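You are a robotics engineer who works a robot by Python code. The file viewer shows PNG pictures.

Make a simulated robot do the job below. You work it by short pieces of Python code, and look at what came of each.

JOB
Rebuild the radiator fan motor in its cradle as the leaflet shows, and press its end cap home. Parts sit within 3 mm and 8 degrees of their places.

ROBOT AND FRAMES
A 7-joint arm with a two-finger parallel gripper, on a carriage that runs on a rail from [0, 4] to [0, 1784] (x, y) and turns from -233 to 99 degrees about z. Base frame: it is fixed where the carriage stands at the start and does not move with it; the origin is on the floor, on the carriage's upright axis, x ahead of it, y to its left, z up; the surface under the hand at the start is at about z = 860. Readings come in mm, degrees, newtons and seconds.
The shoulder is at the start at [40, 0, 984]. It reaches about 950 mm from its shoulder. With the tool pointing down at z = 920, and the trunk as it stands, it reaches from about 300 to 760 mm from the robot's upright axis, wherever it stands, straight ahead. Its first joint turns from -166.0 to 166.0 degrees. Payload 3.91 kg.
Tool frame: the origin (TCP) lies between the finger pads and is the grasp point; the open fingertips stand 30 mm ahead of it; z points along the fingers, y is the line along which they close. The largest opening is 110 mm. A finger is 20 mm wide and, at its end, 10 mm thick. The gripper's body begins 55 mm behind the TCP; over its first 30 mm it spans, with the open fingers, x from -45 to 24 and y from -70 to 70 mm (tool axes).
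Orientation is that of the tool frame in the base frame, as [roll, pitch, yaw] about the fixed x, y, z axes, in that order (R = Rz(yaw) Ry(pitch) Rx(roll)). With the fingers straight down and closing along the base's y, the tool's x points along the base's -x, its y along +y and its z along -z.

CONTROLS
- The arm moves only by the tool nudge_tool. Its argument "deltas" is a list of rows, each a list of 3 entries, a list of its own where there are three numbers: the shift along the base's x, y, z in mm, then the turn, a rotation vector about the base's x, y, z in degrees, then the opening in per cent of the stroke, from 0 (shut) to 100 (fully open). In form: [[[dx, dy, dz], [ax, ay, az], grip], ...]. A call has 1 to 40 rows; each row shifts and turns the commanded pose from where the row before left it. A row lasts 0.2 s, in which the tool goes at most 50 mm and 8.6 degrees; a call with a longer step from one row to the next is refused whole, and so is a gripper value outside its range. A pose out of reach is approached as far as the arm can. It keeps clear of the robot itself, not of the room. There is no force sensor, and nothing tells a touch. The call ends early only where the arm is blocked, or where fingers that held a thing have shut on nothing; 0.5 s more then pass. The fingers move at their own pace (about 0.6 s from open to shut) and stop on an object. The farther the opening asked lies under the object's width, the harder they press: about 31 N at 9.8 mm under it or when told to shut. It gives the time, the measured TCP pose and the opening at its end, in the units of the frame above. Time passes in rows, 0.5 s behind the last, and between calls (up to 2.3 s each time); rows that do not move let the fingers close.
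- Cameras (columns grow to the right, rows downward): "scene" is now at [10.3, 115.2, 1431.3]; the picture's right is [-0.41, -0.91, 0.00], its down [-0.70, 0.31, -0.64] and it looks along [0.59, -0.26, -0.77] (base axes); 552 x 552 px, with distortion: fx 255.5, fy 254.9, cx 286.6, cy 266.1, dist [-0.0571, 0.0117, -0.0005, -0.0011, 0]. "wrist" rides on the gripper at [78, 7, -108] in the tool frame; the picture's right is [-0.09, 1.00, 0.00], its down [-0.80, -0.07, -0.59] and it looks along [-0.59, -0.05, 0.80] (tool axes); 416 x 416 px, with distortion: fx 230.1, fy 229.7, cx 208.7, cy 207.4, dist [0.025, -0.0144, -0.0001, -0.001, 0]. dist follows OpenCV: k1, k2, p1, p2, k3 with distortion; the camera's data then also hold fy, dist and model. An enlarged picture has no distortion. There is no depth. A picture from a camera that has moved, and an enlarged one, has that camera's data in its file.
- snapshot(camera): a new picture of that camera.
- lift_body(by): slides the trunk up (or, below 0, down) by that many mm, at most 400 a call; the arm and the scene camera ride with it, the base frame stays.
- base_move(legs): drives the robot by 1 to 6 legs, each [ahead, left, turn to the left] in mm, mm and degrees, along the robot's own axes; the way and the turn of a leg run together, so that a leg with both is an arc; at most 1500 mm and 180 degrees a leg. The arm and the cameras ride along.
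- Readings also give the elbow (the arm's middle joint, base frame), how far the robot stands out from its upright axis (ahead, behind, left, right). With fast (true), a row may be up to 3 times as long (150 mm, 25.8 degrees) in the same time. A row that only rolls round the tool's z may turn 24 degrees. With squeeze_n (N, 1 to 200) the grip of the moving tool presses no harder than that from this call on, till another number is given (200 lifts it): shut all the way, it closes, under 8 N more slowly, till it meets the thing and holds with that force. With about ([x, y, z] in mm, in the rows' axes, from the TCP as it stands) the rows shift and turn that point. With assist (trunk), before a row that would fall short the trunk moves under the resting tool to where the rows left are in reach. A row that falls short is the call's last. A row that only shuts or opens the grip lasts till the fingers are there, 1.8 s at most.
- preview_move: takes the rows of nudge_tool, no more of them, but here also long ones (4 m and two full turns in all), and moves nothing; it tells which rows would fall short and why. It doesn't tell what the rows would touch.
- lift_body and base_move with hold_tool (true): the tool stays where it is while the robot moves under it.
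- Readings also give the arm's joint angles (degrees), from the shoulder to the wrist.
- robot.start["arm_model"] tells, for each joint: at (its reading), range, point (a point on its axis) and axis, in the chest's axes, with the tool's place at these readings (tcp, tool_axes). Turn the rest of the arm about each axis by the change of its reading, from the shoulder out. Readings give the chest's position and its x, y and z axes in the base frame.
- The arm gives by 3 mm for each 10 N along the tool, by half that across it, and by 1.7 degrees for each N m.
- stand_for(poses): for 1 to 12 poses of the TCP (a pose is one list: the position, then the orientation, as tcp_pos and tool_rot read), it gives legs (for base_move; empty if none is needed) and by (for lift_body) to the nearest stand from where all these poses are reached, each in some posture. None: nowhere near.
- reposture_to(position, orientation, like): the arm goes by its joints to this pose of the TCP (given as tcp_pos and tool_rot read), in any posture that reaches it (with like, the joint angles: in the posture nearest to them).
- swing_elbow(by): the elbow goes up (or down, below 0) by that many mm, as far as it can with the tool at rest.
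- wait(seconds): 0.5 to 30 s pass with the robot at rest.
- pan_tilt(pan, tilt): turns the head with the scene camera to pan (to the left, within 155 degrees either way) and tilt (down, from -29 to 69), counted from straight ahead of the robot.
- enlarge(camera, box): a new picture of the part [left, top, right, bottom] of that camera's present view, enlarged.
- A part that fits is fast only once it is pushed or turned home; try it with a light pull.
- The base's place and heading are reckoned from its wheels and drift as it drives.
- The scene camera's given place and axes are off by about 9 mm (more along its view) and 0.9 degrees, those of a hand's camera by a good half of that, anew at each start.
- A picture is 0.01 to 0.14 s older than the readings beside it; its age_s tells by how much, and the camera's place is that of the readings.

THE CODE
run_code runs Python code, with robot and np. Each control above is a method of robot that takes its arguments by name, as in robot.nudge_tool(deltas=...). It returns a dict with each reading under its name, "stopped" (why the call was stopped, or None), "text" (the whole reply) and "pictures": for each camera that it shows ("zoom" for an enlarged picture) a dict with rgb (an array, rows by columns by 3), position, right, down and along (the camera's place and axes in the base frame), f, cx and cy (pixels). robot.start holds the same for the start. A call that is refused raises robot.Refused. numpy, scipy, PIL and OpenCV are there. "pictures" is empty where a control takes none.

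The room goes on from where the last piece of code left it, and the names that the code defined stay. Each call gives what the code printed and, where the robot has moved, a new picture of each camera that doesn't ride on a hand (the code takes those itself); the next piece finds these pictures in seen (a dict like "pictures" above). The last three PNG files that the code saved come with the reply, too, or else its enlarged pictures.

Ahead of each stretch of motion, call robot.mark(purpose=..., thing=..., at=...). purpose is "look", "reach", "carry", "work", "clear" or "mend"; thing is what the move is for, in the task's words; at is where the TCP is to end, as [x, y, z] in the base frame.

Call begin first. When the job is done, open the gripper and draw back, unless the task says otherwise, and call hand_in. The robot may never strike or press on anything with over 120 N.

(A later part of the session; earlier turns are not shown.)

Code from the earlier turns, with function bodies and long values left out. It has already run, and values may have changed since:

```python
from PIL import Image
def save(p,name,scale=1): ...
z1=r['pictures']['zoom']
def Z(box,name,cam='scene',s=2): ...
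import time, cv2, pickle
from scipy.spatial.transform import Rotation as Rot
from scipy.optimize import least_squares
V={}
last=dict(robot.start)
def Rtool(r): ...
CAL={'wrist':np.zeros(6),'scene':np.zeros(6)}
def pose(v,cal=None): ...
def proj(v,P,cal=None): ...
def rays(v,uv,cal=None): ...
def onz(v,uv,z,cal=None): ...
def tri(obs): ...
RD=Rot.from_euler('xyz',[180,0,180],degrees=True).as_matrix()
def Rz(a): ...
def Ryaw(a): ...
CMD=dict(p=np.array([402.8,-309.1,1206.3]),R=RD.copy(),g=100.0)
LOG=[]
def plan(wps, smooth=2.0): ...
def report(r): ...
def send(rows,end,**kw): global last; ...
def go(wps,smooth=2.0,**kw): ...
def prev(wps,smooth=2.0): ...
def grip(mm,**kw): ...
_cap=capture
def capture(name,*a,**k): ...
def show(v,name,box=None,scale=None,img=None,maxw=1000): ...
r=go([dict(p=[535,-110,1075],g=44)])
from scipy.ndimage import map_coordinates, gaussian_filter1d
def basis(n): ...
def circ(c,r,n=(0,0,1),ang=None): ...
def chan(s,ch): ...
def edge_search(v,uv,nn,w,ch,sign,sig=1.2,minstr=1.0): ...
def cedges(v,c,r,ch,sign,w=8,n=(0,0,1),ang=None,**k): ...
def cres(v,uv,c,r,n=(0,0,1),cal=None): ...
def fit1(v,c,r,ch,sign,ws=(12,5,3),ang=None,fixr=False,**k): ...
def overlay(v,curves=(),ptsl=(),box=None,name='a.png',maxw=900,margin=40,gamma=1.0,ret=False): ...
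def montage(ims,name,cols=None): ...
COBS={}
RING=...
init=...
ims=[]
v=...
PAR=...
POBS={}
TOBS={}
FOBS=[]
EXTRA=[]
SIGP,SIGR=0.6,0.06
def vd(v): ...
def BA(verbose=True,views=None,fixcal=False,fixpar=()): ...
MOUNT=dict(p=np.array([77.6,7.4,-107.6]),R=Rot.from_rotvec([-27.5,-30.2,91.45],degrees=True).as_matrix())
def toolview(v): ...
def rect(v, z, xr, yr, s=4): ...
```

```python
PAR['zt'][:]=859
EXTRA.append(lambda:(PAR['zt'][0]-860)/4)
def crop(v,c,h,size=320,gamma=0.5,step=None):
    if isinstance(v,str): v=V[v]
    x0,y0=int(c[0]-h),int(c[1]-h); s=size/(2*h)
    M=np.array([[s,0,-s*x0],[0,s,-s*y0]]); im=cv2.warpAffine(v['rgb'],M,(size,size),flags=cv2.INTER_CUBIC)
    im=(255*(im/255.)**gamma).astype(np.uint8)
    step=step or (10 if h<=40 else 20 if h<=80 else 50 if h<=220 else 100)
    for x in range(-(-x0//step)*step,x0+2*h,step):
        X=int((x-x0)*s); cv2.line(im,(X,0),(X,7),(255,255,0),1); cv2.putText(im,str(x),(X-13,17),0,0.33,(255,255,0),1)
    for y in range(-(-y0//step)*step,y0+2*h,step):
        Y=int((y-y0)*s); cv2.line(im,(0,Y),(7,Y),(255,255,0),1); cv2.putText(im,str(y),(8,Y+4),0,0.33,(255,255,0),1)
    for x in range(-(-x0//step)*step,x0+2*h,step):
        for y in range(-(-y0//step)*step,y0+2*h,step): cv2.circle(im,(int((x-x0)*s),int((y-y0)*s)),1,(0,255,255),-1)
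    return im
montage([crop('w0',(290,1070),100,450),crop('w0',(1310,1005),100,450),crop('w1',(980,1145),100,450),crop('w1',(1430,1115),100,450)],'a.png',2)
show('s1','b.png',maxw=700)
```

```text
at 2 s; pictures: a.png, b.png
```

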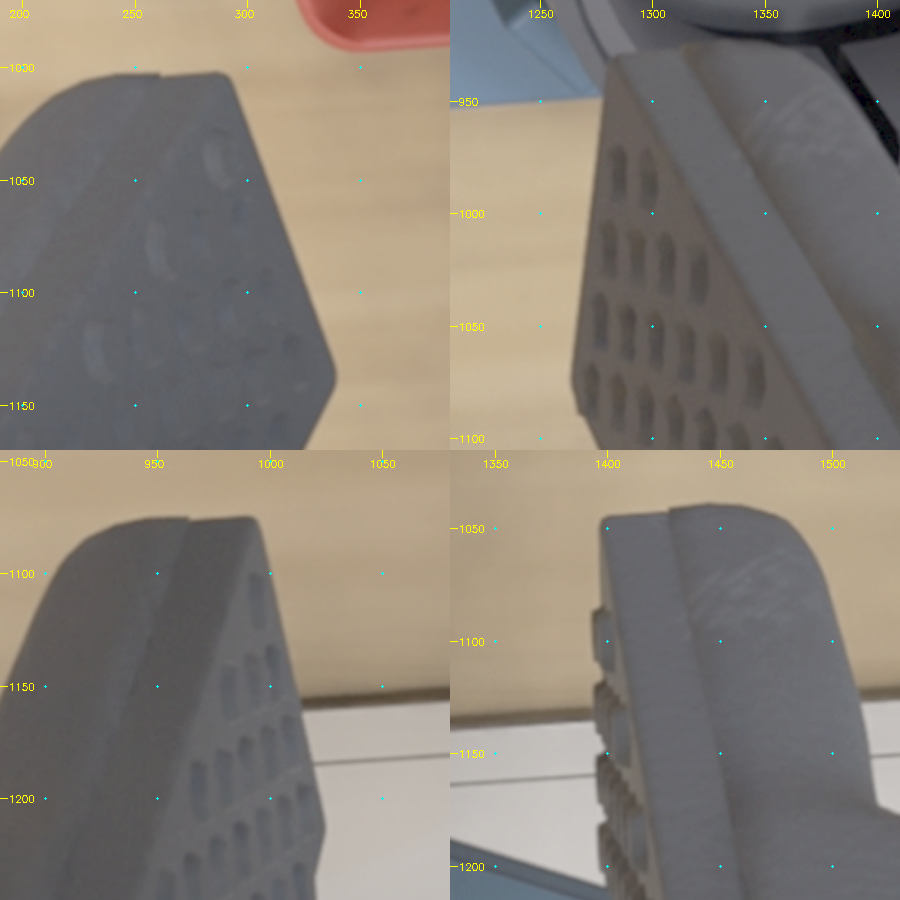

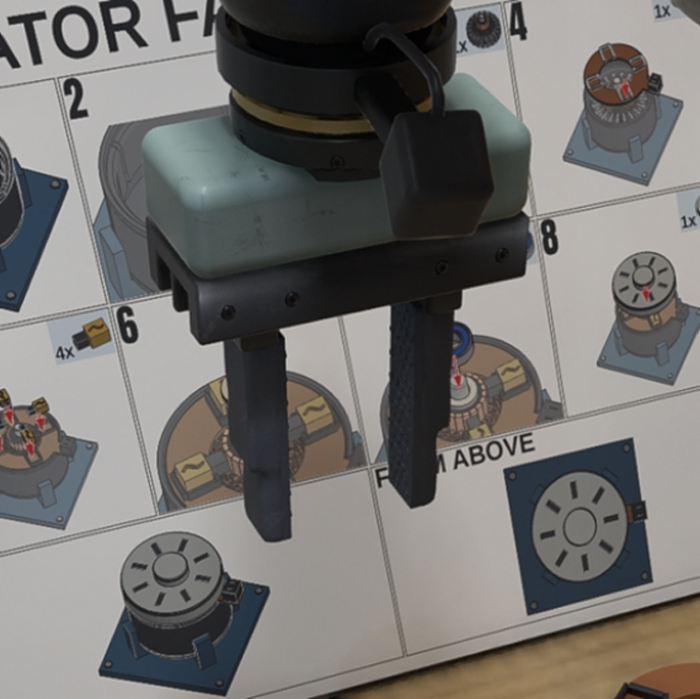

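```python
PAR['fing']=np.array([9.7,0.6])
FC=[('w0',109.9,1,-1,(293,1001.5)),('w0',109.9,-1,-1,(340,1137)),('w0',109.9,1,1,(1280,930)),('w0',109.9,-1,1,(1264,1076)),
    ('w1',43.9,1,-1,(994,1074)),('w1',43.9,-1,-1,(1025,1213)),('w1',43.9,1,1,(1396,1044.5))]
def fres():
    hx,e=PAR['fing']; return np.concatenate([(proj(toolview(V[n]),[sx*hx,sy*(o/2+e),30])[0]-uv)/2.0 for n,o,sx,sy,uv in FC]+[[(hx-9.8)/0.4,(e-0.6)/0.3]])
EXTRA.append(fres)
def blob(v,P,r,ch='warm',sign=-1):
    c,r_,e,sd=fit1(v,P,r,ch,sign,ws=(10,7,7)); return proj(v,c)[0],c,r_,e
B0={'bolt1':(441.5,-203.5,866),'bolt2':(441.5,-79.5,866),'bolt3':(566,-203.5,866),'bolt4':(566,-79.5,866)}
ims=[]
for b,P in B0.items():
    PAR[b]=np.array(P,float); PAR['r_%s_o'%b]=np.array([4.])
    for vn in ['s0','w0','w1']:
        if (b,vn) in [('bolt3','s0'),('bolt4','w0')]: continue
        uv,c,r_,e=blob(V[vn],P,3.9); POBS[(vn,b)]=uv; print(b,vn,c,round(r_,2)); ims.append(overlay(V[vn],ptsl=[e],maxw=150,margin=6,ret=True))
    del PAR['r_%s_o'%b]
EXTRA.append(lambda:np.array([PAR['bolt%d'%i][2]-PAR['bolt1'][2] for i in (2,3,4)])/0.1)
montage(ims,'b.png',5)
BA(); print(fres())
montage([rect(V[n],PAR['red'][2]-7,(330,700),(-420,180),1.2) for n in ['w0','w1','s0']],'a.png',2)
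```

```text
bolt1 s0 [ 443.07 -204.44  866.  ] 4.13
bolt1 w0 [ 442.17 -203.14  866.  ] 4.15
bolt1 w1 [ 441.62 -204.16  866.  ] 4.16
bolt2 s0 [444.12 -80.03 866.  ] 4.11
bolt2 w0 [442.52 -78.31 866.  ] 4.17
bolt2 w1 [442.01 -79.12 866.  ] 4.11
bolt3 w0 [ 566.94 -203.64  866.  ] 4.15
bolt3 w1 [ 566.61 -204.57  866.  ] 4.16
bolt4 s0 [567.97 -80.48 866.  ] 3.94
bolt4 w1 [567.04 -79.57 866.  ] 4.15
wrist [ 5.78 -5.4  -2.89  0.18 -0.39 -0.29] [0.46 0.56 0.7  0.19 0.15 0.1 ]
scene [ 2.28  4.98 -1.65 -0.14  0.61 -0.31]
w0 [ 0.2  -0.18 -0.18 -0.03  0.01  0.01]
w1 [-0.16  0.19  0.21  0.02 -0.01 -0.03]
red [605.46 -33.04 864.39] [1.48 1.04 1.94]
blue [ 428.11 -234.99  865.03] [1.03 0.75 1.55]
seat [ 498.43 -136.39  889.14] [1.04 0.74 1.52]
r_red_o [8.93]; r_red_i [5.76]; r_blue_o [12.01]; r_blue_i [7.76]; r_seat_o [15.71]; zt [860.] [4.]
fing [9.56 0.64] [0.11 0.19]
bolt1 [ 436.28 -198.46  866.85] [1.02 0.77 1.58]
bolt2 [436.38 -74.2  866.86] [1.04 0.85 1.59]
bolt3 [ 560.54 -198.6   866.85] [1.3  0.86 1.59]
bolt4 [560.58 -74.33 866.85] [1.3  0.92 1.59]
{'cal': 0.96, ('s0', 'bolt2'): 0.59}
[-0.63  0.17  0.54  0.23  0.28 -0.27 -0.32 -0.15  0.18  0.    0.06 -0.18  0.01  0.05 -0.6   0.13]
at 2 s; pictures: b.png, a.png
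```

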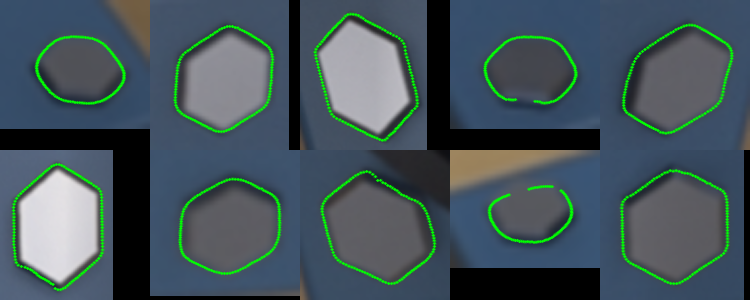

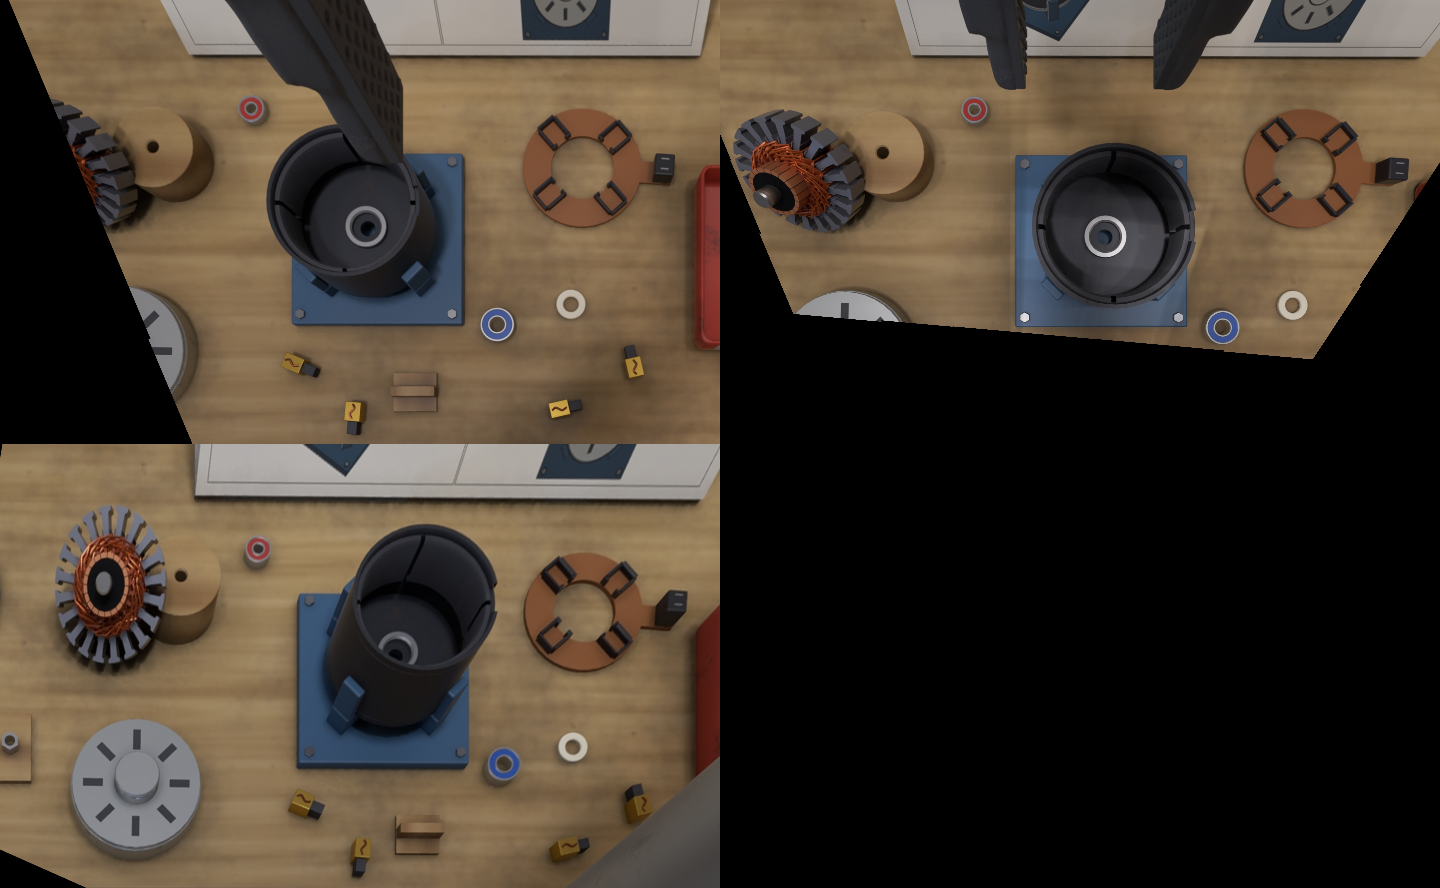

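```python
def fitN(specs,c,r,n=(0,0,1),ws=(8,4,2),freen=False,fixxy=False,name=None,verbose=True):
    # specs: (view, ch, sign, ang)
    c=np.array(c,float); n=np.array(n,float)/np.linalg.norm(n); c0=c.copy()
    for w in ws:
        E=[cedges(V[vn],c,r,ch,sg,w,n=n,ang=ang,minstr=0.4) for vn,ch,sg,ang in specs]
        n0=n.copy()
        def f(x):
            nn=np.array([x[4],x[5],1.])
            return np.concatenate([cres(V[s[0]],e,x[:3],x[3],nn)[0] for s,e in zip(specs,E) if len(e)]+[(x[4:6]-n0[:2]/n0[2])*(0 if freen else 1e4),(x[:2]-c0[:2])*(1e3 if fixxy else 0)])
        s=least_squares(f,[*c,r,*(n[:2]/n[2])],loss='soft_l1',f_scale=0.15); c=s.x[:3]; r=s.x[3]; n=np.array([s.x[4],s.x[5],1]); n/=np.linalg.norm(n)
    if verbose: print(name,c,'r',round(r,2),'n',np.round(n*100,2) if freen else '', 'mad',round(float(np.median(np.abs(s.fun))),3),[len(e) for e in E])
    return c,r,n,E
print('shaft top',tri([('s0',(206.5,496.5)),('w1',(2420,583))]))
print('comm top',tri([('s0',(211.5,497)),('w1',(2362,617))]))
print('gap far',tri([('s0',(653,314)),('w1',(1089,868))]), 'gapR',tri([('s0',(781,349)),('w0',(1266,847)),('w1',(770,620))]))
montage([crop('w1',(2230,690),260,700,0.7),crop('w1',(1040,555),370,700,0.55)],'a.png')
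```

```text
shaft top (array([517.82,  96.71, 922.64]), [0.12, 0.12])
comm top (array([524.56,  94.48, 914.9 ]), [0.01, 0.01])
gap far (array([ 545.24, -136.06,  929.63]), [0.52, 0.52]) gapR (array([ 498.56, -183.96,  927.56]), [0.54, 0.55, 0.52])
at 2 s; pictures: a.png
```

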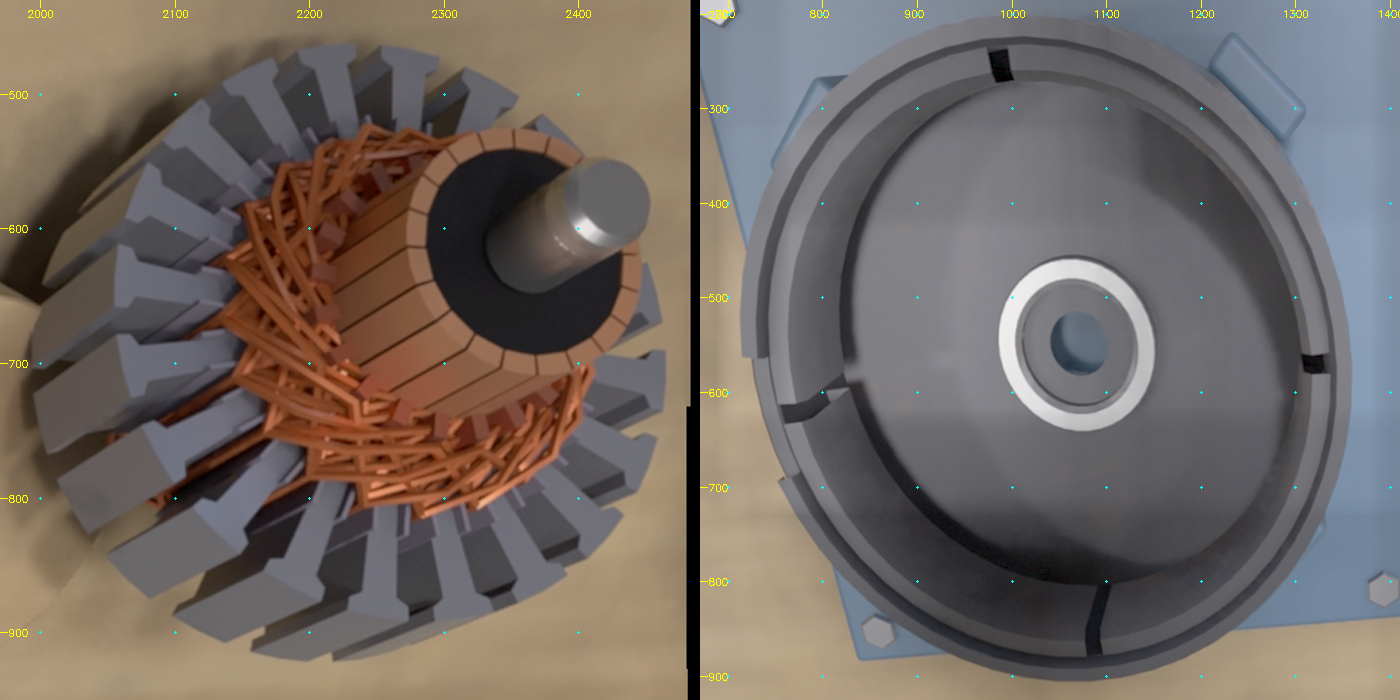

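```python
n0=np.array([517.8-524.6,96.7-94.5,922.6-914.9])
cA,rA,nA,E=fitN([('s0','R',1,None),('w1','R',1,None)],[524.5,94.5,914.9],14.5,n0,freen=True,name='comm black')
cS,rS,nS,E2=fitN([('s0','gray',-1,None),('w1','blue',-1,None)],[517.8,96.7,922.6],5.3,nA,name='shaft top')
print(np.degrees(np.arccos(nA[2])),np.degrees(np.arctan2(nA[1],nA[0])),(cS-cA)@nA)
cur=[circ(cA,rA,nA),circ(cA,17.5,nA),circ(cA-nA*31,43.5,nA),circ(cA-nA*49,43.5,nA),circ(cA+nA*12.5,5,nA),circ(cA-nA*18,17.5,nA)]
C=PAR['seat']
cR,rR,_,E=fitN([('s0','warm',1,np.arange(-70,60,2)),('w1','warm',1,np.r_[-25:25:1,-130:-102:1]),('w0','warm',1,np.arange(10,100,2))],[C[0],C[1],931],53,name='rim out')
cur2=[circ(cR,rR),circ(cR,rR-3),circ([C[0],C[1],cR[2]-4],45),circ(C,12.5),circ(C-[0,0,4],11.3),circ(C-[0,0,4],6)]
montage([overlay('s0',cur,ret=True,maxw=600,margin=10),overlay('w1',cur,ret=True,maxw=600,margin=10),overlay('s0',cur2,ret=True,maxw=600,margin=10,gamma=.6),overlay('w0',cur2,ret=True,maxw=600,margin=10,gamma=.6)],'a.png',2)
```

```text
comm black [524.62  94.39 914.7 ] r 14.21 n [-64.42  16.43  74.7 ] mad 0.163 [120, 104]
shaft top [517.46  96.41 923.35] r 6.03 n  mad 0.093 [120, 83]
41.670793117892174 165.6895045761829 11.397040609544568
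rim out [ 498.37 -136.34  932.11] r 53.1 n  mad 0.036 [65, 67, 45]
at 2 s; pictures: a.png
```

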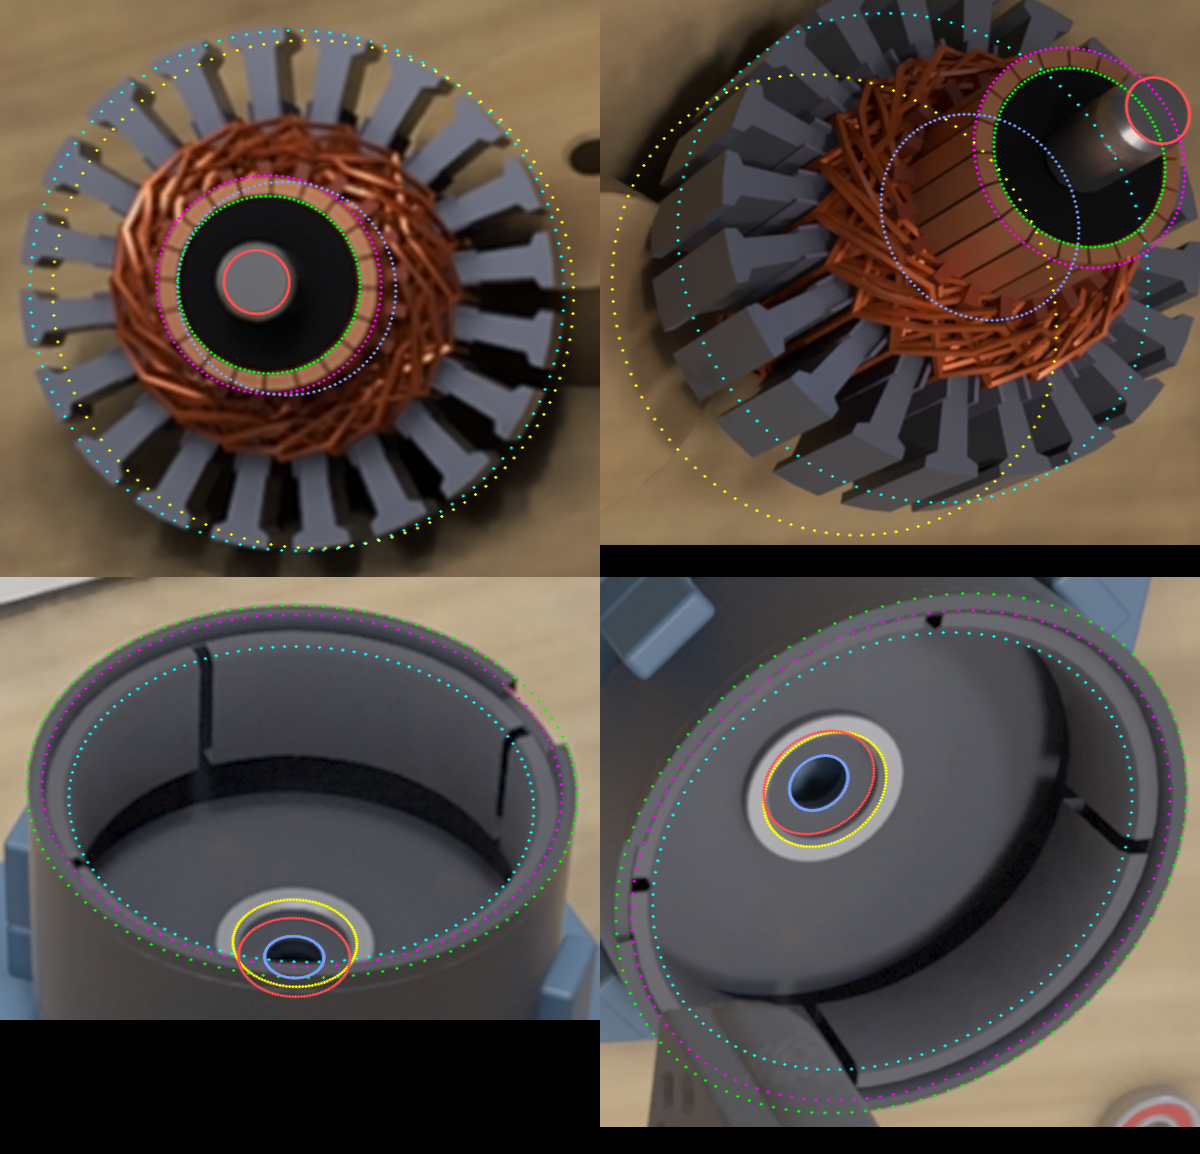

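```python
robot.mark(purpose='reach',thing='red bearing',at=[605,-33,891])
r=go([dict(p=[604.5,-33.5,950]),dict(p=[604.5,-33.5,915],v=25)])
v=capture('w2',region=[0,0,416,265])
print(v['cR'].T@(v['p0']-v['cp']), v['Rt'].T@(v['p0']-v['tcp']), Rot.from_matrix(v['cR'].T@v['R0']).as_rotvec(degrees=True), Rot.from_matrix(v['Rt'].T@v['R0']).as_rotvec(degrees=True))
overlay(v,[circ(PAR['red'],8.93),circ(PAR['bolt4'],4)],box=[0,0,2500,1600],maxw=1000)
```

```text
t 4.4 cmd [604.5 -33.5 915. ] tcp [604.4, -32.7, 914.5] err [-0.1  0.8 -0.5] rerr [ 0.1 -0.   0. ] open 43.8 stopped None J [20.9, 35.6, 25.2, 89.0, -16.8, 59.1, 8.9]
[  77.7    5.7 -106.3] [  77.6     5.09 -106.79] [-27.58 -30.16  91.56] [-27.51 -30.23  91.53]
a.png box [0, 0, 2490, 1592] scale 0.402
at 5 s; pictures: scene, a.png
```

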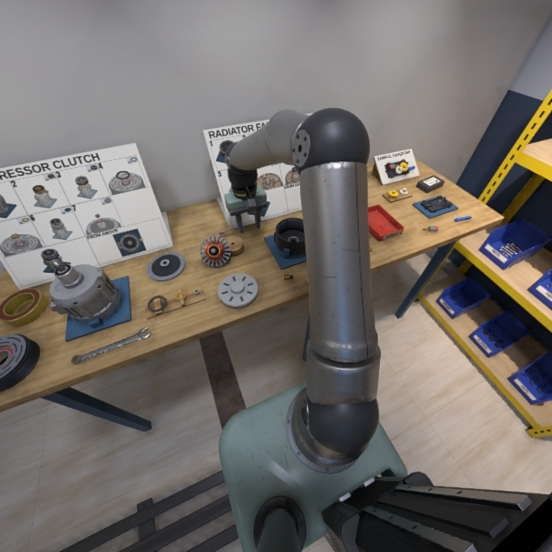

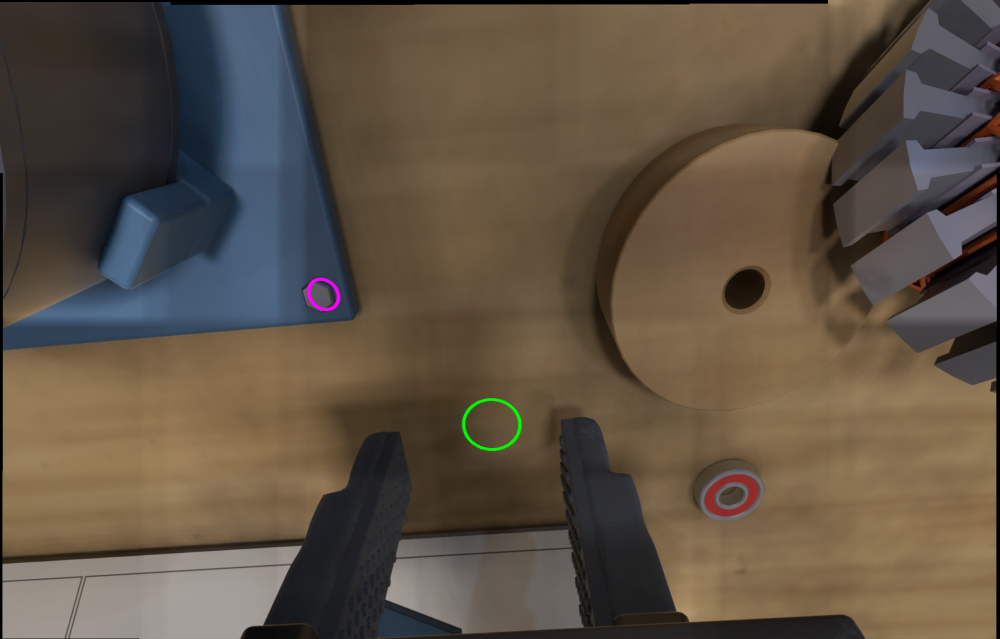

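```python
v=capture('s2','scene',[180,150,400,320]); show(v,'a.png',maxw=1200)
c=onz(V['w2'],(731/0.402,494/0.402),PAR['red'][2])[0]; print(c)
print(fit1(V['w2'],c,8.93,'red',-1)[:2])
v=capture('w2b',region=[270,170,340,240]); print(fit1(v,c,8.93,'red',-1)[:2])
print(tri([('s0',(313,366)),('w0',(1715,1102))]),tri([('s0',(971,189)),('w0',(650,1167))]))
```

```text
[638.89  46.29 864.39]
(array([639.92,  46.8 , 864.39]), np.float64(8.945497982603898))
(array([639.96,  46.77, 864.39]), np.float64(8.949612912825835))
(array([650.05,  18.27, 864.43]), [0.23, 0.23]) (array([ 651.15, -402.06,  859.52]), [0.61, 0.61])
at 5 s; pictures: a.png
```

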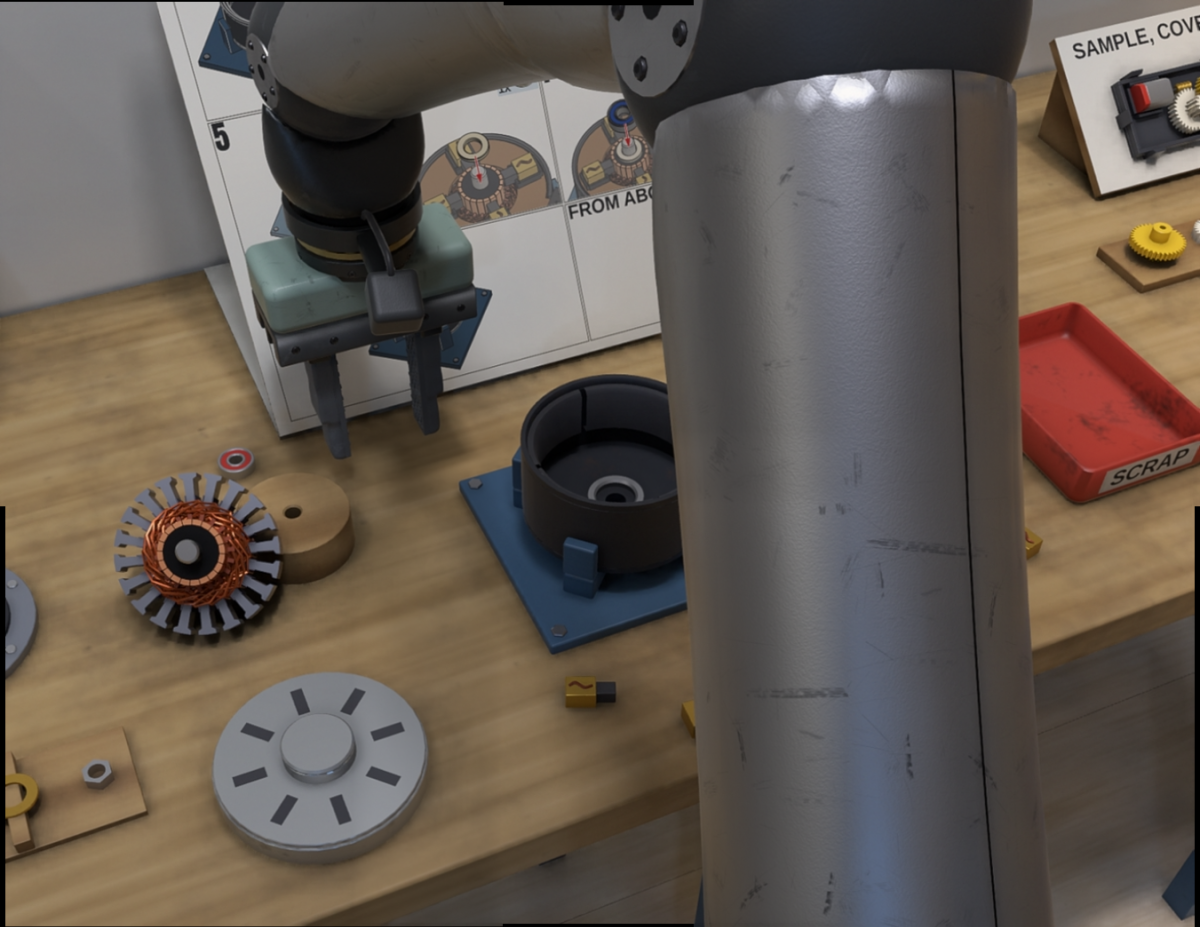

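```python
vz=dict(V['s0']); vz.update(f=z1['f'],cx=z1['cx'],cy=z1['cy'],rgb=z1['rgb'])
for uv in [(22,114),(125,476),(75,366)]:
    p,d=rays(vz,uv); print(p+d[0]*(17.5-p[1])/d[0][1])
for uv in [(479.5,43),(515,371)]:
    p,d=rays(vz,uv); print(p+d[0]*(-402.3-p[1])/d[0][1])
def addc(vn,ob,rg,ch,sg,ang=None,c=None,ws=(14,5,3)):
    c,r_,e,sd=fit1(V[vn],PAR[ob] if c is None else c,PAR['r_%s_%s'%(ob,rg)][0],ch,sg,ws=ws,ang=ang); COBS[(vn,ob,rg)]=e; print(vn,ob,rg,c,round(r_,2),len(e),round(sd,3)); return c
PAR['red2']=np.array([639.9,46.8,PAR['red'][2]]); PAR['r_red2_o']=PAR['r_red_o'].copy(); PAR['r_red2_i']=PAR['r_red_i'].copy()
for vn in ['w2','s2']:
    c=addc(vn,'red2','o','red',-1,ws=(6,3,2)); addc(vn,'red2','i','red',1,c=c,ws=(4,2))
EXTRA.append(lambda:np.array([PAR['red2'][2]-PAR['red'][2],(PAR['r_red2_o']-PAR['r_red_o'])[0],(PAR['r_red2_i']-PAR['r_red_i'])[0]])/0.02)
def addbolt(vn,b,ws=(20,12,10)):
    c,r_,e,sd=fit1(V[vn],PAR[b],4.1,'warm',-1,ws=ws); POBS[(vn,b)]=proj(V[vn],c)[0]; print(vn,b,c,round(r_,2),len(e))
addbolt('w2','bolt4')
X,_=tri([('s0',(326,452.5)),('w0',(1863,919)),('w1',(1901,804)),('w2',(745/.402,290/.402))]); print(X,_)
PAR['hole']=X; PAR['r_hole_o']=np.array([4.3])
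for vn in ['s0','w0','w1','w2']: addc(vn,'hole','o','gray',1,ws=(8,4,2) if vn!='w2' else (16,6,3))
PAR['rim']=cR.copy(); PAR['r_rim_o']=np.array([rR])
for vn,e in zip(['s0','w1','w0'],E): COBS[(vn,'rim','o')]=e
EXTRA.append(lambda:(PAR['rim'][:2]-PAR['seat'][:2])/0.05)
BA()
print(V['s0']['p0'],V['s2']['p0'])
def truetcp(v):
    # TCP implied by the fitted camera pose
    d=vd(v); R0=Rot.from_rotvec(np.radians(d[3:])).as_matrix()@v['R0']; Rt=R0@MOUNT['R'].T
    return v['p0']+d[:3]-Rt@MOUNT['p'],Rt
def chk(names):
    for n in names:
        v=V[n]; p,R=truetcp(v); print(n,'vis',p,'-cmd',p-v['cp'],'-read',p-v['tcp'],'rot-cmd',Rot.from_matrix(R@v['cR'].T).as_rotvec(degrees=True))
chk(['w0','w1','w2'])
```

```text
[ 794.93   17.5  1125.01]
[655.21  17.5  860.08]
[836.87  17.5  862.5 ]
[ 798.14 -402.3  1121.52]
[ 651.91 -402.3   858.8 ]
w2 red2 o [639.92  46.8  864.39] 8.95 120 0.025
w2 red2 i [639.93  46.8  864.39] 5.82 120 0.022
s2 red2 o [639.99  49.2  864.39] 8.86 120 0.041
s2 red2 i [640.    49.2  864.39] 5.61 120 0.02
w2 bolt4 [561.08 -76.01 866.85] 4.01 120
[563.78  33.31 882.88] [0.36, 0.53, 0.39, 1.06]
s0 hole o [564.09  33.53 882.88] 4.56 120 0.076
w0 hole o [563.37  33.39 882.88] 4.54 120 0.046
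w1 hole o [563.57  33.61 882.88] 4.63 120 0.035
w2 hole o [564.11  32.34 882.88] 4.64 120 0.006
wrist [ 5.56 -5.48 -2.96  0.15 -0.32 -0.21] [0.32 0.39 0.7  0.13 0.1  0.09]
scene [-3.42  9.77 -0.24  0.24  1.04 -0.27]
w0 [ 0.35 -0.51 -0.47 -0.04  0.04 -0.04]
w1 [ 0.03 -0.13  0.3  -0.03  0.01 -0.08]
w2 [-0.33  0.6   0.21  0.08 -0.06  0.09]
red [605.56 -33.59 864.95] [0.77 0.57 1.05]
blue [ 428.16 -235.08  865.35] [0.68 0.54 1.01]
seat [ 498.53 -136.67  889.51] [0.61 0.46 0.95]
r_red_o [8.95]; r_red_i [5.79]; r_blue_o [12.]; r_blue_i [7.75]; r_seat_o [15.69]; zt [860.] [4.]
fing [9.56 0.65] [0.11 0.19]
bolt1 [ 436.37 -198.57  867.24] [0.66 0.54 0.99]
bolt2 [436.62 -74.41 867.24] [0.63 0.55 0.99]
bolt3 [ 560.49 -198.89  867.24] [0.77 0.55 0.99]
bolt4 [560.85 -74.96 867.25] [0.7  0.52 0.99]
red2 [639.74  47.87 864.94] [0.89 0.71 1.05]
r_red2_o [8.95]; r_red2_i [5.79]; hole [563.84  33.17 883.28] [0.71 0.62 1.  ]
r_hole_o [4.63]; rim [ 498.52 -136.68  932.3 ] [0.61 0.46 0.93]
r_rim_o [53.1]; {'cal': 1.07, 'vw0': 0.72, 'vw1': 0.61, 'vw2': 1.03, ('s0', 'bolt2'): 0.56, ('s0', 'bolt4'): 0.51, ('w1', 'bolt4'): 0.78}
[  10.3  115.2 1431.3] [  10.3  115.2 1431.5]
w0 vis [ 402.7  -309.14 1205.8 ] -cmd [-0.1  -0.04 -0.5 ] -read [-0.6   0.46 -1.6 ] rot-cmd [ 0.02  0.02 -0.05]
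w1 vis [ 535.96 -109.95 1073.34] -cmd [ 0.96  0.05 -1.66] -read [ 0.16 -1.05 -1.66] rot-cmd [ 0.09  0.03 -0.06]
w2 vis [604.22 -34.25 913.99] -cmd [-0.28 -0.75 -1.01] -read [-0.18 -1.55 -0.51] rot-cmd [ 0.19 -0.08  0.01]
at 5 s; pictures: none, as the robot has not moved
```

```python
robot.mark(purpose='reach',thing='red bearing',at=[640,48,892])
r=go([dict(p=[626,5,920],g=33,v=30),dict(p=[639.8,48.3,908],v=25)])
v=capture('w3',region=[0,0,416,265])
overlay(v,[circ(PAR['red2'],8.93),circ(PAR['hole'],4.6)],box=[0,0,2500,1600],maxw=1000)
```

```text
t 6.4 cmd [639.8  48.3 908. ] tcp [640.6, 46.8, 907.7] err [ 0.8 -1.5 -0.3] rerr [ 0.1 -0.   0. ] open 32.7 stopped None J [10.7, 41.2, 24.3, 80.1, -17.8, 62.5, 16.6]
a.png box [0, 0, 2490, 1592] scale 0.402
at 6 s; pictures: scene, a.png
```

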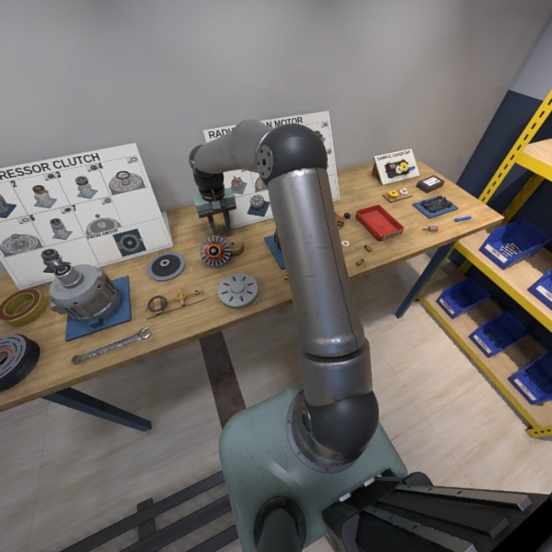

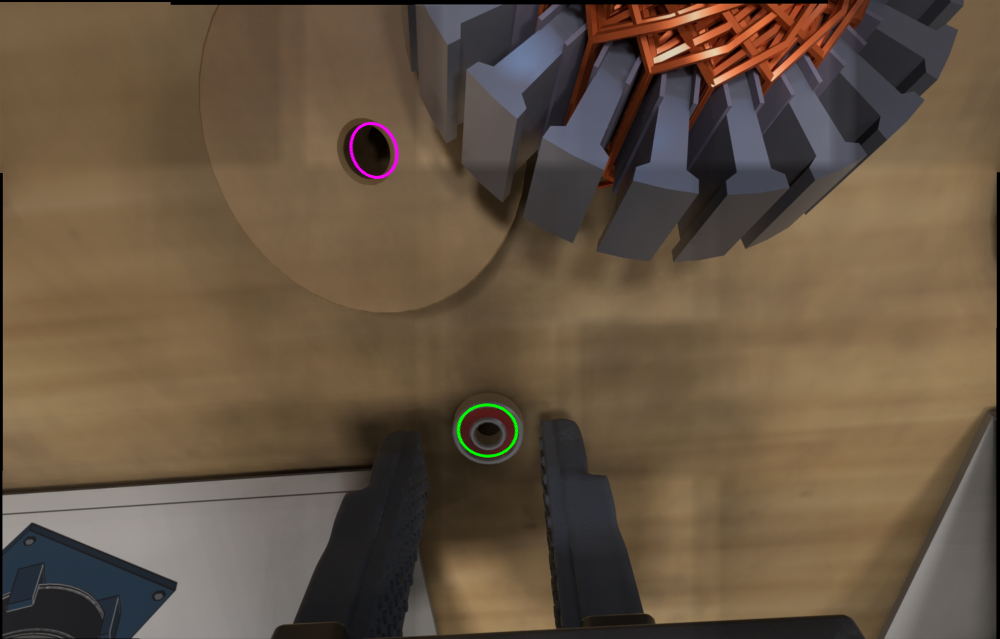

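```python
c=addc('w3','red2','o','red',-1,ws=(12,5,3)); addc('w3','red2','i','red',1,c=c,ws=(5,3))
addc('w3','hole','o','gray',1,ws=(16,6,3))
BA(); chk(['w0','w1','w2','w3'])
def intool(v,P):
    p,R=truetcp(V[v] if isinstance(v,str) else v); return R.T@(np.array(P)-p)
print('bearing in tool',intool('w3',PAR['red2']))
P=PAR['red2']
montage([overlay(n,[circ(P,11),circ(P-[0,0,7],11),circ(P,4)],ret=True,maxw=450,margin=15,gamma=.6) for n in ['w2','w3']],'a.png')
for n in ['w0','w1','w2','w3']:
    v=V[n]; print(v['cR'].T@(v['p0']-v['cp']), v['Rt'].T@(v['p0']-v['tcp']), Rot.from_matrix(v['cR'].T@v['R0']).as_rotvec(degrees=True))
```

```text
w3 red2 o [640.74  47.99 864.94] 8.99 120 0.028
w3 red2 i [640.74  47.98 864.94] 5.84 116 0.033
w3 hole o [563.93  31.69 883.28] 4.68 120 0.009
wrist [ 5.58 -6.04 -2.99 -0.05 -0.33 -0.17] [0.28 0.37 0.7  0.13 0.09 0.09]
scene [ 3.1   3.45  0.3  -0.17  0.56 -0.25]
w0 [ 0.44 -0.38 -0.68 -0.03  0.12 -0.02]
w1 [-0.22 -0.21  0.6  -0.04  0.01 -0.03]
w2 [-0.2   0.18  0.68  0.11 -0.12  0.23]
w3 [ 0.03  0.42 -0.57 -0.01 -0.02 -0.19]
red [606.11 -33.55 865.09] [0.62 0.4  0.93]
blue [ 428.59 -234.96  865.84] [0.64 0.51 0.92]
seat [ 498.74 -136.74  890.12] [0.55 0.4  0.86]
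r_red_o [8.96]; r_red_i [5.81]; r_blue_o [11.97]; r_blue_i [7.73]; r_seat_o [15.67]; zt [860.] [4.]
fing [9.57 0.64] [0.11 0.19]
bolt1 [ 436.78 -198.5   867.86] [0.62 0.51 0.89]
bolt2 [437.02 -74.63 867.87] [0.56 0.48 0.89]
bolt3 [ 560.78 -198.88  867.86] [0.7  0.49 0.9 ]
bolt4 [561.22 -75.03 867.87] [0.6  0.42 0.89]
red2 [640.46  48.13 865.09] [0.71 0.48 0.93]
r_red2_o [8.96]; r_red2_i [5.81]; hole [563.77  32.61 884.56] [0.57 0.43 0.86]
r_hole_o [4.61]; rim [ 498.72 -136.75  932.91] [0.55 0.4  0.86]
r_rim_o [52.94]; {'cal': 0.93, 'vw0': 1.06, 'vw1': 0.59, 'vw2': 2.02, 'vw3': 1.41, ('w0', 'hole', 'o'): 0.55, ('s0', 'bolt2'): 0.55, ('s0', 'bolt4'): 0.8, ('w1', 'bolt4'): 0.85, ('w2', 'bolt4'): 0.53}
w0 vis [ 402.65 -308.96 1205.48] -cmd [-0.15  0.14 -0.82] -read [-0.65  0.64 -1.92] rot-cmd [ 0.03  0.1  -0.03]
w1 vis [ 535.71 -109.99 1073.65] -cmd [ 0.71  0.01 -1.35] -read [-0.09 -1.09 -1.35] rot-cmd [ 0.07  0.03 -0.01]
w2 vis [604.49 -34.39 914.54] -cmd [-0.01 -0.89 -0.46] -read [ 0.09 -1.69  0.04] rot-cmd [ 0.22 -0.14  0.15]
w3 vis [640.17  47.01 907.5 ] -cmd [ 0.37 -1.29 -0.5 ] -read [-0.43  0.21 -0.2 ] rot-cmd [ 0.06  0.01 -0.24]
bearing in tool [-0.3   1.07 42.42]
[  78.     7.9 -107.6] [  78.5     8.59 -106.49] [-27.56 -30.17  91.48]
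[  76.6    7.5 -105.7] [  77.4     6.58 -105.69] [-27.57 -30.09  91.48]
[  77.7    5.7 -106.3] [  77.6     5.09 -106.79] [-27.58 -30.16  91.56]
[  77.2    5.9 -107.7] [  78.      7.59 -107.99] [-27.52 -30.13  91.53]
at 6 s; pictures: a.png
```

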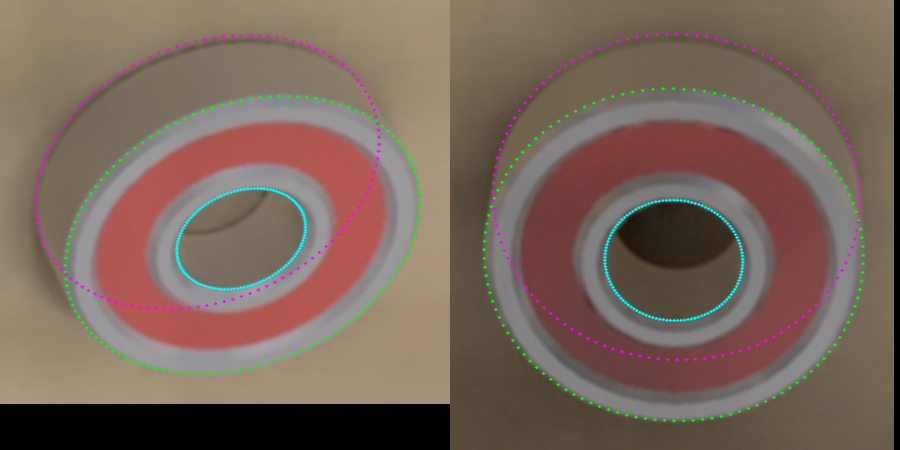

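```python
PAR['hole2']=PAR['hole'].copy(); PAR['r_hole2_o']=PAR['r_hole_o'].copy()
for vn in ['w2','w3']: COBS[(vn,'hole2','o')]=COBS.pop((vn,'hole','o'))
addc('s2','hole2','o','gray',1,ws=(6,3,2))
EXTRA.append(lambda:np.array([PAR['hole2'][2]-PAR['hole'][2],(PAR['r_hole2_o']-PAR['r_hole_o'])[0]])/0.02)
BA(); chk(['w0','w1','w2','w3']); print('bearing in tool',intool('w3',PAR['red2']))
```

```text
s2 hole2 o [563.59  32.77 884.56] 4.53 120 0.074
wrist [ 5.78 -6.08 -2.96 -0.07 -0.4  -0.19] [0.29 0.37 0.7  0.13 0.09 0.09]
scene [ 4.03  2.33  0.31 -0.25  0.51 -0.24]
w0 [ 0.4  -0.33 -0.6  -0.02  0.12 -0.01]
w1 [-0.24 -0.28  0.43 -0.04  0.   -0.02]
w2 [-0.2   0.22  0.83  0.09 -0.1   0.19]
w3 [ 0.08  0.43 -0.61 -0.01 -0.03 -0.23]
red [606.19 -33.8  864.9 ] [0.64 0.41 0.96]
blue [ 428.64 -235.17  865.76] [0.64 0.52 0.92]
seat [ 498.8  -136.94  890.01] [0.55 0.41 0.86]
r_red_o [8.97]; r_red_i [5.81]; r_blue_o [11.97]; r_blue_i [7.73]; r_seat_o [15.67]; zt [860.] [4.]
fing [9.57 0.64] [0.11 0.19]
bolt1 [ 436.83 -198.71  867.73] [0.62 0.52 0.9 ]
bolt2 [437.1  -74.86 867.74] [0.56 0.48 0.9 ]
bolt3 [ 560.86 -199.13  867.73] [0.7 0.5 0.9]
bolt4 [561.21 -75.2  867.73] [0.6  0.42 0.9 ]
red2 [640.61  48.05 864.9 ] [0.71 0.49 0.96]
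r_red2_o [8.97]; r_red2_i [5.82]; hole [563.78  32.26 884.45] [0.59 0.45 0.89]
r_hole_o [4.61]; rim [ 498.78 -136.95  932.85] [0.55 0.41 0.86]
r_rim_o [52.9]; hole2 [563.82  32.65 884.46] [0.57 0.43 0.89]
r_hole2_o [4.61]; {'cal': 0.96, 'vw0': 1.01, 'vw2': 1.7, 'vw3': 1.67, ('w0', 'hole', 'o'): 0.55, ('s0', 'bolt2'): 0.64, ('s0', 'bolt4'): 0.72, ('w1', 'bolt4'): 0.53}
w0 vis [ 402.6  -308.89 1205.56] -cmd [-0.2   0.21 -0.74] -read [-0.7   0.71 -1.84] rot-cmd [ 0.04  0.1  -0.02]
w1 vis [ 535.72 -110.04 1073.48] -cmd [ 0.72 -0.04 -1.52] -read [-0.08 -1.14 -1.52] rot-cmd [ 0.07  0.03 -0.  ]
w2 vis [604.43 -34.46 914.66] -cmd [-0.07 -0.96 -0.34] -read [ 0.03 -1.76  0.16] rot-cmd [ 0.2  -0.12  0.11]
w3 vis [640.23  46.96 907.47] -cmd [ 0.43 -1.34 -0.53] -read [-0.37  0.16 -0.23] rot-cmd [ 0.06  0.01 -0.28]
bearing in tool [-0.38  1.05 42.58]
at 6 s; pictures: none, as the robot has not moved
```

```python
def woodmask(im):
    f=cv2.GaussianBlur(im,(0,0),1.5).astype(float)+1e-3; rg=f[...,1]/f[...,0]; bg=f[...,2]/f[...,0]
    return (rg>0.72)&(rg<0.88)&(bg>0.45)&(bg<0.68)&(f[...,0]>50)
EXCL=[((563.8,32.6),37,27),((374,-152),28,12)]
def tmatch(a,b,s=3,hp=9,sr=2.5,thr=0.75):
    z=PAR['zt'][0]; xr=(335,800); yr=(-480,220); I=[];M=[]
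    for n in (a,b):
        im=rect(V[n],z,xr,yr,s*2); im=cv2.resize(im,None,fx=.5,fy=.5,interpolation=cv2.INTER_AREA); m=woodmask(im).astype(np.uint8)
        for (c,r_,h) in EXCL:
            P=np.vstack([circ([*c,z],r_),circ([*c,z+h],r_)]); p,_=pose(V[n]); Q=p+(P-p)*((z-p[2])/(P[:,2]-p[2]))[:,None]
            cv2.fillConvexPoly(m,cv2.convexHull(np.c_[(yr[1]-Q[:,1])*s,(xr[1]-Q[:,0])*s].astype(np.int32)),0)
        g=np.log(im.astype(np.float32).sum(2)+5); I.append(cv2.GaussianBlur(g,(0,0),1.2)-cv2.GaussianBlur(g,(0,0),4)); M.append(cv2.erode(m,np.ones((15,15),np.uint8)))
    m=M[0]&M[1]; h=int(hp*s); k=int(sr*s); A=[];B=[]
    for i in range(h+k,m.shape[0]-h-k,h*3//2):
        for j in range(h+k,m.shape[1]-h-k,h*3//2):
            if not m[i-h:i+h,j-h:j+h].all(): continue
            r=cv2.matchTemplate(I[1][i-h-k:i+h+k+1,j-h-k:j+h+k+1],I[0][i-h:i+h+1,j-h:j+h+1],cv2.TM_CCOEFF_NORMED)
            y,x=np.unravel_index(r.argmax(),r.shape)
            if r.max()<thr or min(y,x)==0 or max(y,x)==2*k: continue
            dy=(r[y-1,x]-r[y+1,x])/(2*(r[y-1,x]-2*r[y,x]+r[y+1,x])); dx=(r[y,x-1]-r[y,x+1])/(2*(r[y,x-1]-2*r[y,x]+r[y,x+1]))
            A.append([xr[1]-(i+.25)/s,yr[1]-(j+.25)/s,z]); B.append([xr[1]-(i+.25+y-k+dy)/s,yr[1]-(j+.25+x-k+dx)/s,z])
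    A=np.array(A);B=np.array(B)
    if len(A)<8: print(a,b,'few',len(A)); return
    H,inl=cv2.findHomography(A[:,:2],B[:,:2],cv2.RANSAC,0.25); inl=inl.ravel()>0
    res=cv2.perspectiveTransform(A[None,inl,:2],H)[0]-B[inl,:2]
    TOBS[(a,b)]=(proj(V[a],A[inl]),proj(V[b],B[inl])); print(a,b,len(A),inl.sum(),'shift',(B-A)[inl].mean(0)[:2],'sd',(B-A)[inl].std(0)[:2],'res',res.std(0))
PAR['zt'][:]=858.3
for k in [k for k in COBS if k[1].startswith('hole') and k[0] in('s0','s2','w0')]: del COBS[k]
COBS[('w1','hole2','o')]=COBS.pop(('w1','hole','o')); EXTRA.pop(); del PAR['hole'],PAR['r_hole_o']
for a,b in [('w0','w1'),('w1','w2'),('w1','w3'),('w2','w3'),('w0','w2'),('s0','w0'),('s0','w1')]: tmatch(a,b)
SIGR=0.12
BA(); chk(['w0','w1','w2','w3']); print('bearing in tool',intool('w3',PAR['red2']))
```

```text
w0 w1 231 193 shift [0.11 0.02] sd [0.15 0.25] res [0.08 0.11]
w1 w2 57 50 shift [0.39 0.6 ] sd [0.33 0.49] res [0.06 0.09]
w1 w3 48 41 shift [ 0.17 -0.95] sd [0.29 0.39] res [0.07 0.09]
w2 w3 10 9 shift [-0.48 -1.6 ] sd [0.17 0.61] res [0.05 0.06]
w0 w2 41 37 shift [0.67 0.89] sd [0.33 0.71] res [0.1 0.1]
s0 w0 242 198 shift [ 0.07 -0.06] sd [0.73 0.62] res [0.08 0.11]
s0 w1 192 155 shift [0.23 0.26] sd [0.71 0.7 ] res [0.07 0.1 ]
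wrist [ 5.8  -5.37 -2.96  0.18 -0.4  -0.22] [0.26 0.23 0.69 0.07 0.08 0.08]
scene [ 1.09  8.15 -0.12  0.15  0.73 -0.34]
w0 [ 0.49 -0.39 -0.32 -0.    0.02 -0.05]
w1 [ 0.03  0.18  0.43 -0.09 -0.03 -0.1 ]
w2 [-0.31  0.79  0.24 -0.08 -0.09  0.03]
w3 [-0.14 -0.54 -0.26  0.2   0.09 -0.  ]
red [606.2  -33.67 864.26] [0.56 0.42 0.79]
blue [ 428.13 -235.11  866.1 ] [0.57 0.49 0.79]
seat [ 498.56 -136.83  889.93] [0.52 0.4  0.79]
r_red_o [8.98]; r_red_i [5.82]; r_blue_o [11.99]; r_blue_i [7.74]; r_seat_o [15.68]; zt [858.63] [0.79]
fing [9.56 0.65] [0.11 0.18]
bolt1 [ 436.37 -198.68  867.75] [0.55 0.48 0.83]
bolt2 [436.74 -74.63 867.75] [0.52 0.45 0.83]
bolt3 [ 560.42 -199.1   867.75] [0.61 0.47 0.83]
bolt4 [560.81 -75.14 867.76] [0.54 0.42 0.83]
red2 [640.47  47.83 864.24] [0.62 0.49 0.79]
r_red2_o [8.98]; r_red2_i [5.82]; rim [ 498.56 -136.83  932.9 ] [0.52 0.41 0.8 ]
r_rim_o [52.93]; hole2 [563.43  32.17 885.19] [0.56 0.45 0.78]
r_hole2_o [4.59]; {'cal': 1.01, 'vw0': 0.52, 'vw1': 0.56, 'vw2': 0.73, 'vw3': 0.84, ('s0', 'red', 'o'): 0.63, ('s0', 'red', 'i'): 0.65, ('w0', 'red', 'o'): 0.65, ('w0', 'red', 'i'): 0.65, ('w2', 'red2', 'o'): 0.77, ('w2', 'red2', 'i'): 0.73, ('s2', 'red2', 'o'): 0.68, ('s2', 'red2', 'i'): 0.69, ('s0', 'bolt4'): 0.61, ('T', 'w1', 'w3'): 0.75, ('T', 'w2', 'w3'): 1.82, ('T', 'w0', 'w2'): 0.58, ('E', 3): 0.71}
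w0 vis [ 402.89 -308.97 1205.98] -cmd [ 0.09  0.13 -0.32] -read [-0.41  0.63 -1.42] rot-cmd [ 0.06 -0.   -0.07]
w1 vis [ 536.04 -109.78 1073.54] -cmd [ 1.04  0.22 -1.46] -read [ 0.24 -0.88 -1.46] rot-cmd [ 0.03 -0.01 -0.08]
w2 vis [604.29 -34.43 914.09] -cmd [-0.21 -0.93 -0.91] -read [-0.11 -1.73 -0.41] rot-cmd [ 0.03 -0.11 -0.05]
w3 vis [639.83  46.7  907.64] -cmd [ 0.03 -1.6  -0.36] -read [-0.77 -0.1  -0.06] rot-cmd [ 0.27  0.12 -0.05]
bearing in tool [-0.73  0.93 43.41]
at 6 s; pictures: none, as the robot has not moved
```

```python
PAR['red3']=PAR['red2'].copy(); PAR['r_red3_o']=PAR['r_red_o'].copy(); PAR['r_red3_i']=PAR['r_red_i'].copy()
for rg in 'oi': COBS[('w3','red3',rg)]=COBS.pop(('w3','red2',rg))
EXTRA.append(lambda:np.array([PAR['red3'][2]-PAR['red'][2],(PAR['r_red3_o']-PAR['r_red_o'])[0],(PAR['r_red3_i']-PAR['r_red_i'])[0]])/0.02)
BA(); chk(['w0','w1','w2','w3']); print('bearing in tool',intool('w3',PAR['red3']))
```

```text
wrist [ 6.02 -5.51 -2.94  0.14 -0.48 -0.21] [0.26 0.23 0.69 0.07 0.08 0.08]
scene [ 1.15  7.91  0.89  0.16  0.74 -0.29]
w0 [ 0.44 -0.3  -0.57  0.06  0.05 -0.05]
w1 [ 0.01 -0.25  0.49 -0.02  0.   -0.09]
w2 [-0.3   0.2   0.52  0.01 -0.05  0.03]
w3 [-0.08  0.34 -0.37 -0.05 -0.02 -0.04]
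red [605.57 -34.16 865.42] [0.56 0.4  0.8 ]
blue [ 428.01 -234.97  866.58] [0.56 0.48 0.8 ]
seat [ 498.39 -136.92  890.41] [0.52 0.39 0.79]
r_red_o [8.93]; r_red_i [5.79]; r_blue_o [11.97]; r_blue_i [7.73]; r_seat_o [15.65]; zt [859.09] [0.8]
fing [9.56 0.65] [0.11 0.18]
bolt1 [ 436.27 -198.61  868.23] [0.55 0.47 0.83]
bolt2 [436.73 -74.77 868.23] [0.52 0.44 0.84]
bolt3 [ 560.12 -199.13  868.23] [0.6  0.46 0.84]
bolt4 [560.61 -75.35 868.23] [0.54 0.4  0.84]
red2 [639.63  46.95 865.41] [0.62 0.46 0.8 ]
r_red2_o [8.93]; r_red2_i [5.79]; rim [ 498.39 -136.92  933.33] [0.52 0.39 0.8 ]
r_rim_o [52.83]; hole2 [563.77  32.34 884.2 ] [0.56 0.42 0.79]
r_hole2_o [4.63]; red3 [640.25  48.2  865.42] [0.62 0.46 0.8 ]
r_red3_o [8.93]; r_red3_i [5.79]; {'cal': 1.04, 'vw0': 0.61, ('s2', 'red2', 'o'): 0.93, ('s2', 'red2', 'i'): 0.92, ('s0', 'bolt4'): 0.6, ('T', 'w2', 'w3'): 0.62, ('T', 'w0', 'w2'): 0.54}
w0 vis [ 402.79 -308.76 1205.68] -cmd [-0.01  0.34 -0.62] -read [-0.51  0.84 -1.72] rot-cmd [ 0.12  0.02 -0.06]
w1 vis [ 535.95 -110.06 1073.55] -cmd [ 0.95 -0.06 -1.45] -read [ 0.15 -1.16 -1.45] rot-cmd [ 0.1   0.02 -0.08]
w2 vis [604.22 -34.85 914.3 ] -cmd [-0.28 -1.35 -0.7 ] -read [-0.18 -2.15 -0.2 ] rot-cmd [ 0.12 -0.07 -0.05]
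w3 vis [640.07  47.06 907.7 ] -cmd [ 0.27 -1.24 -0.3 ] -read [-0.53  0.26  0.  ] rot-cmd [ 0.02  0.02 -0.09]
bearing in tool [-0.19  1.12 42.29]
at 6 s; pictures: none, as the robot has not moved
```

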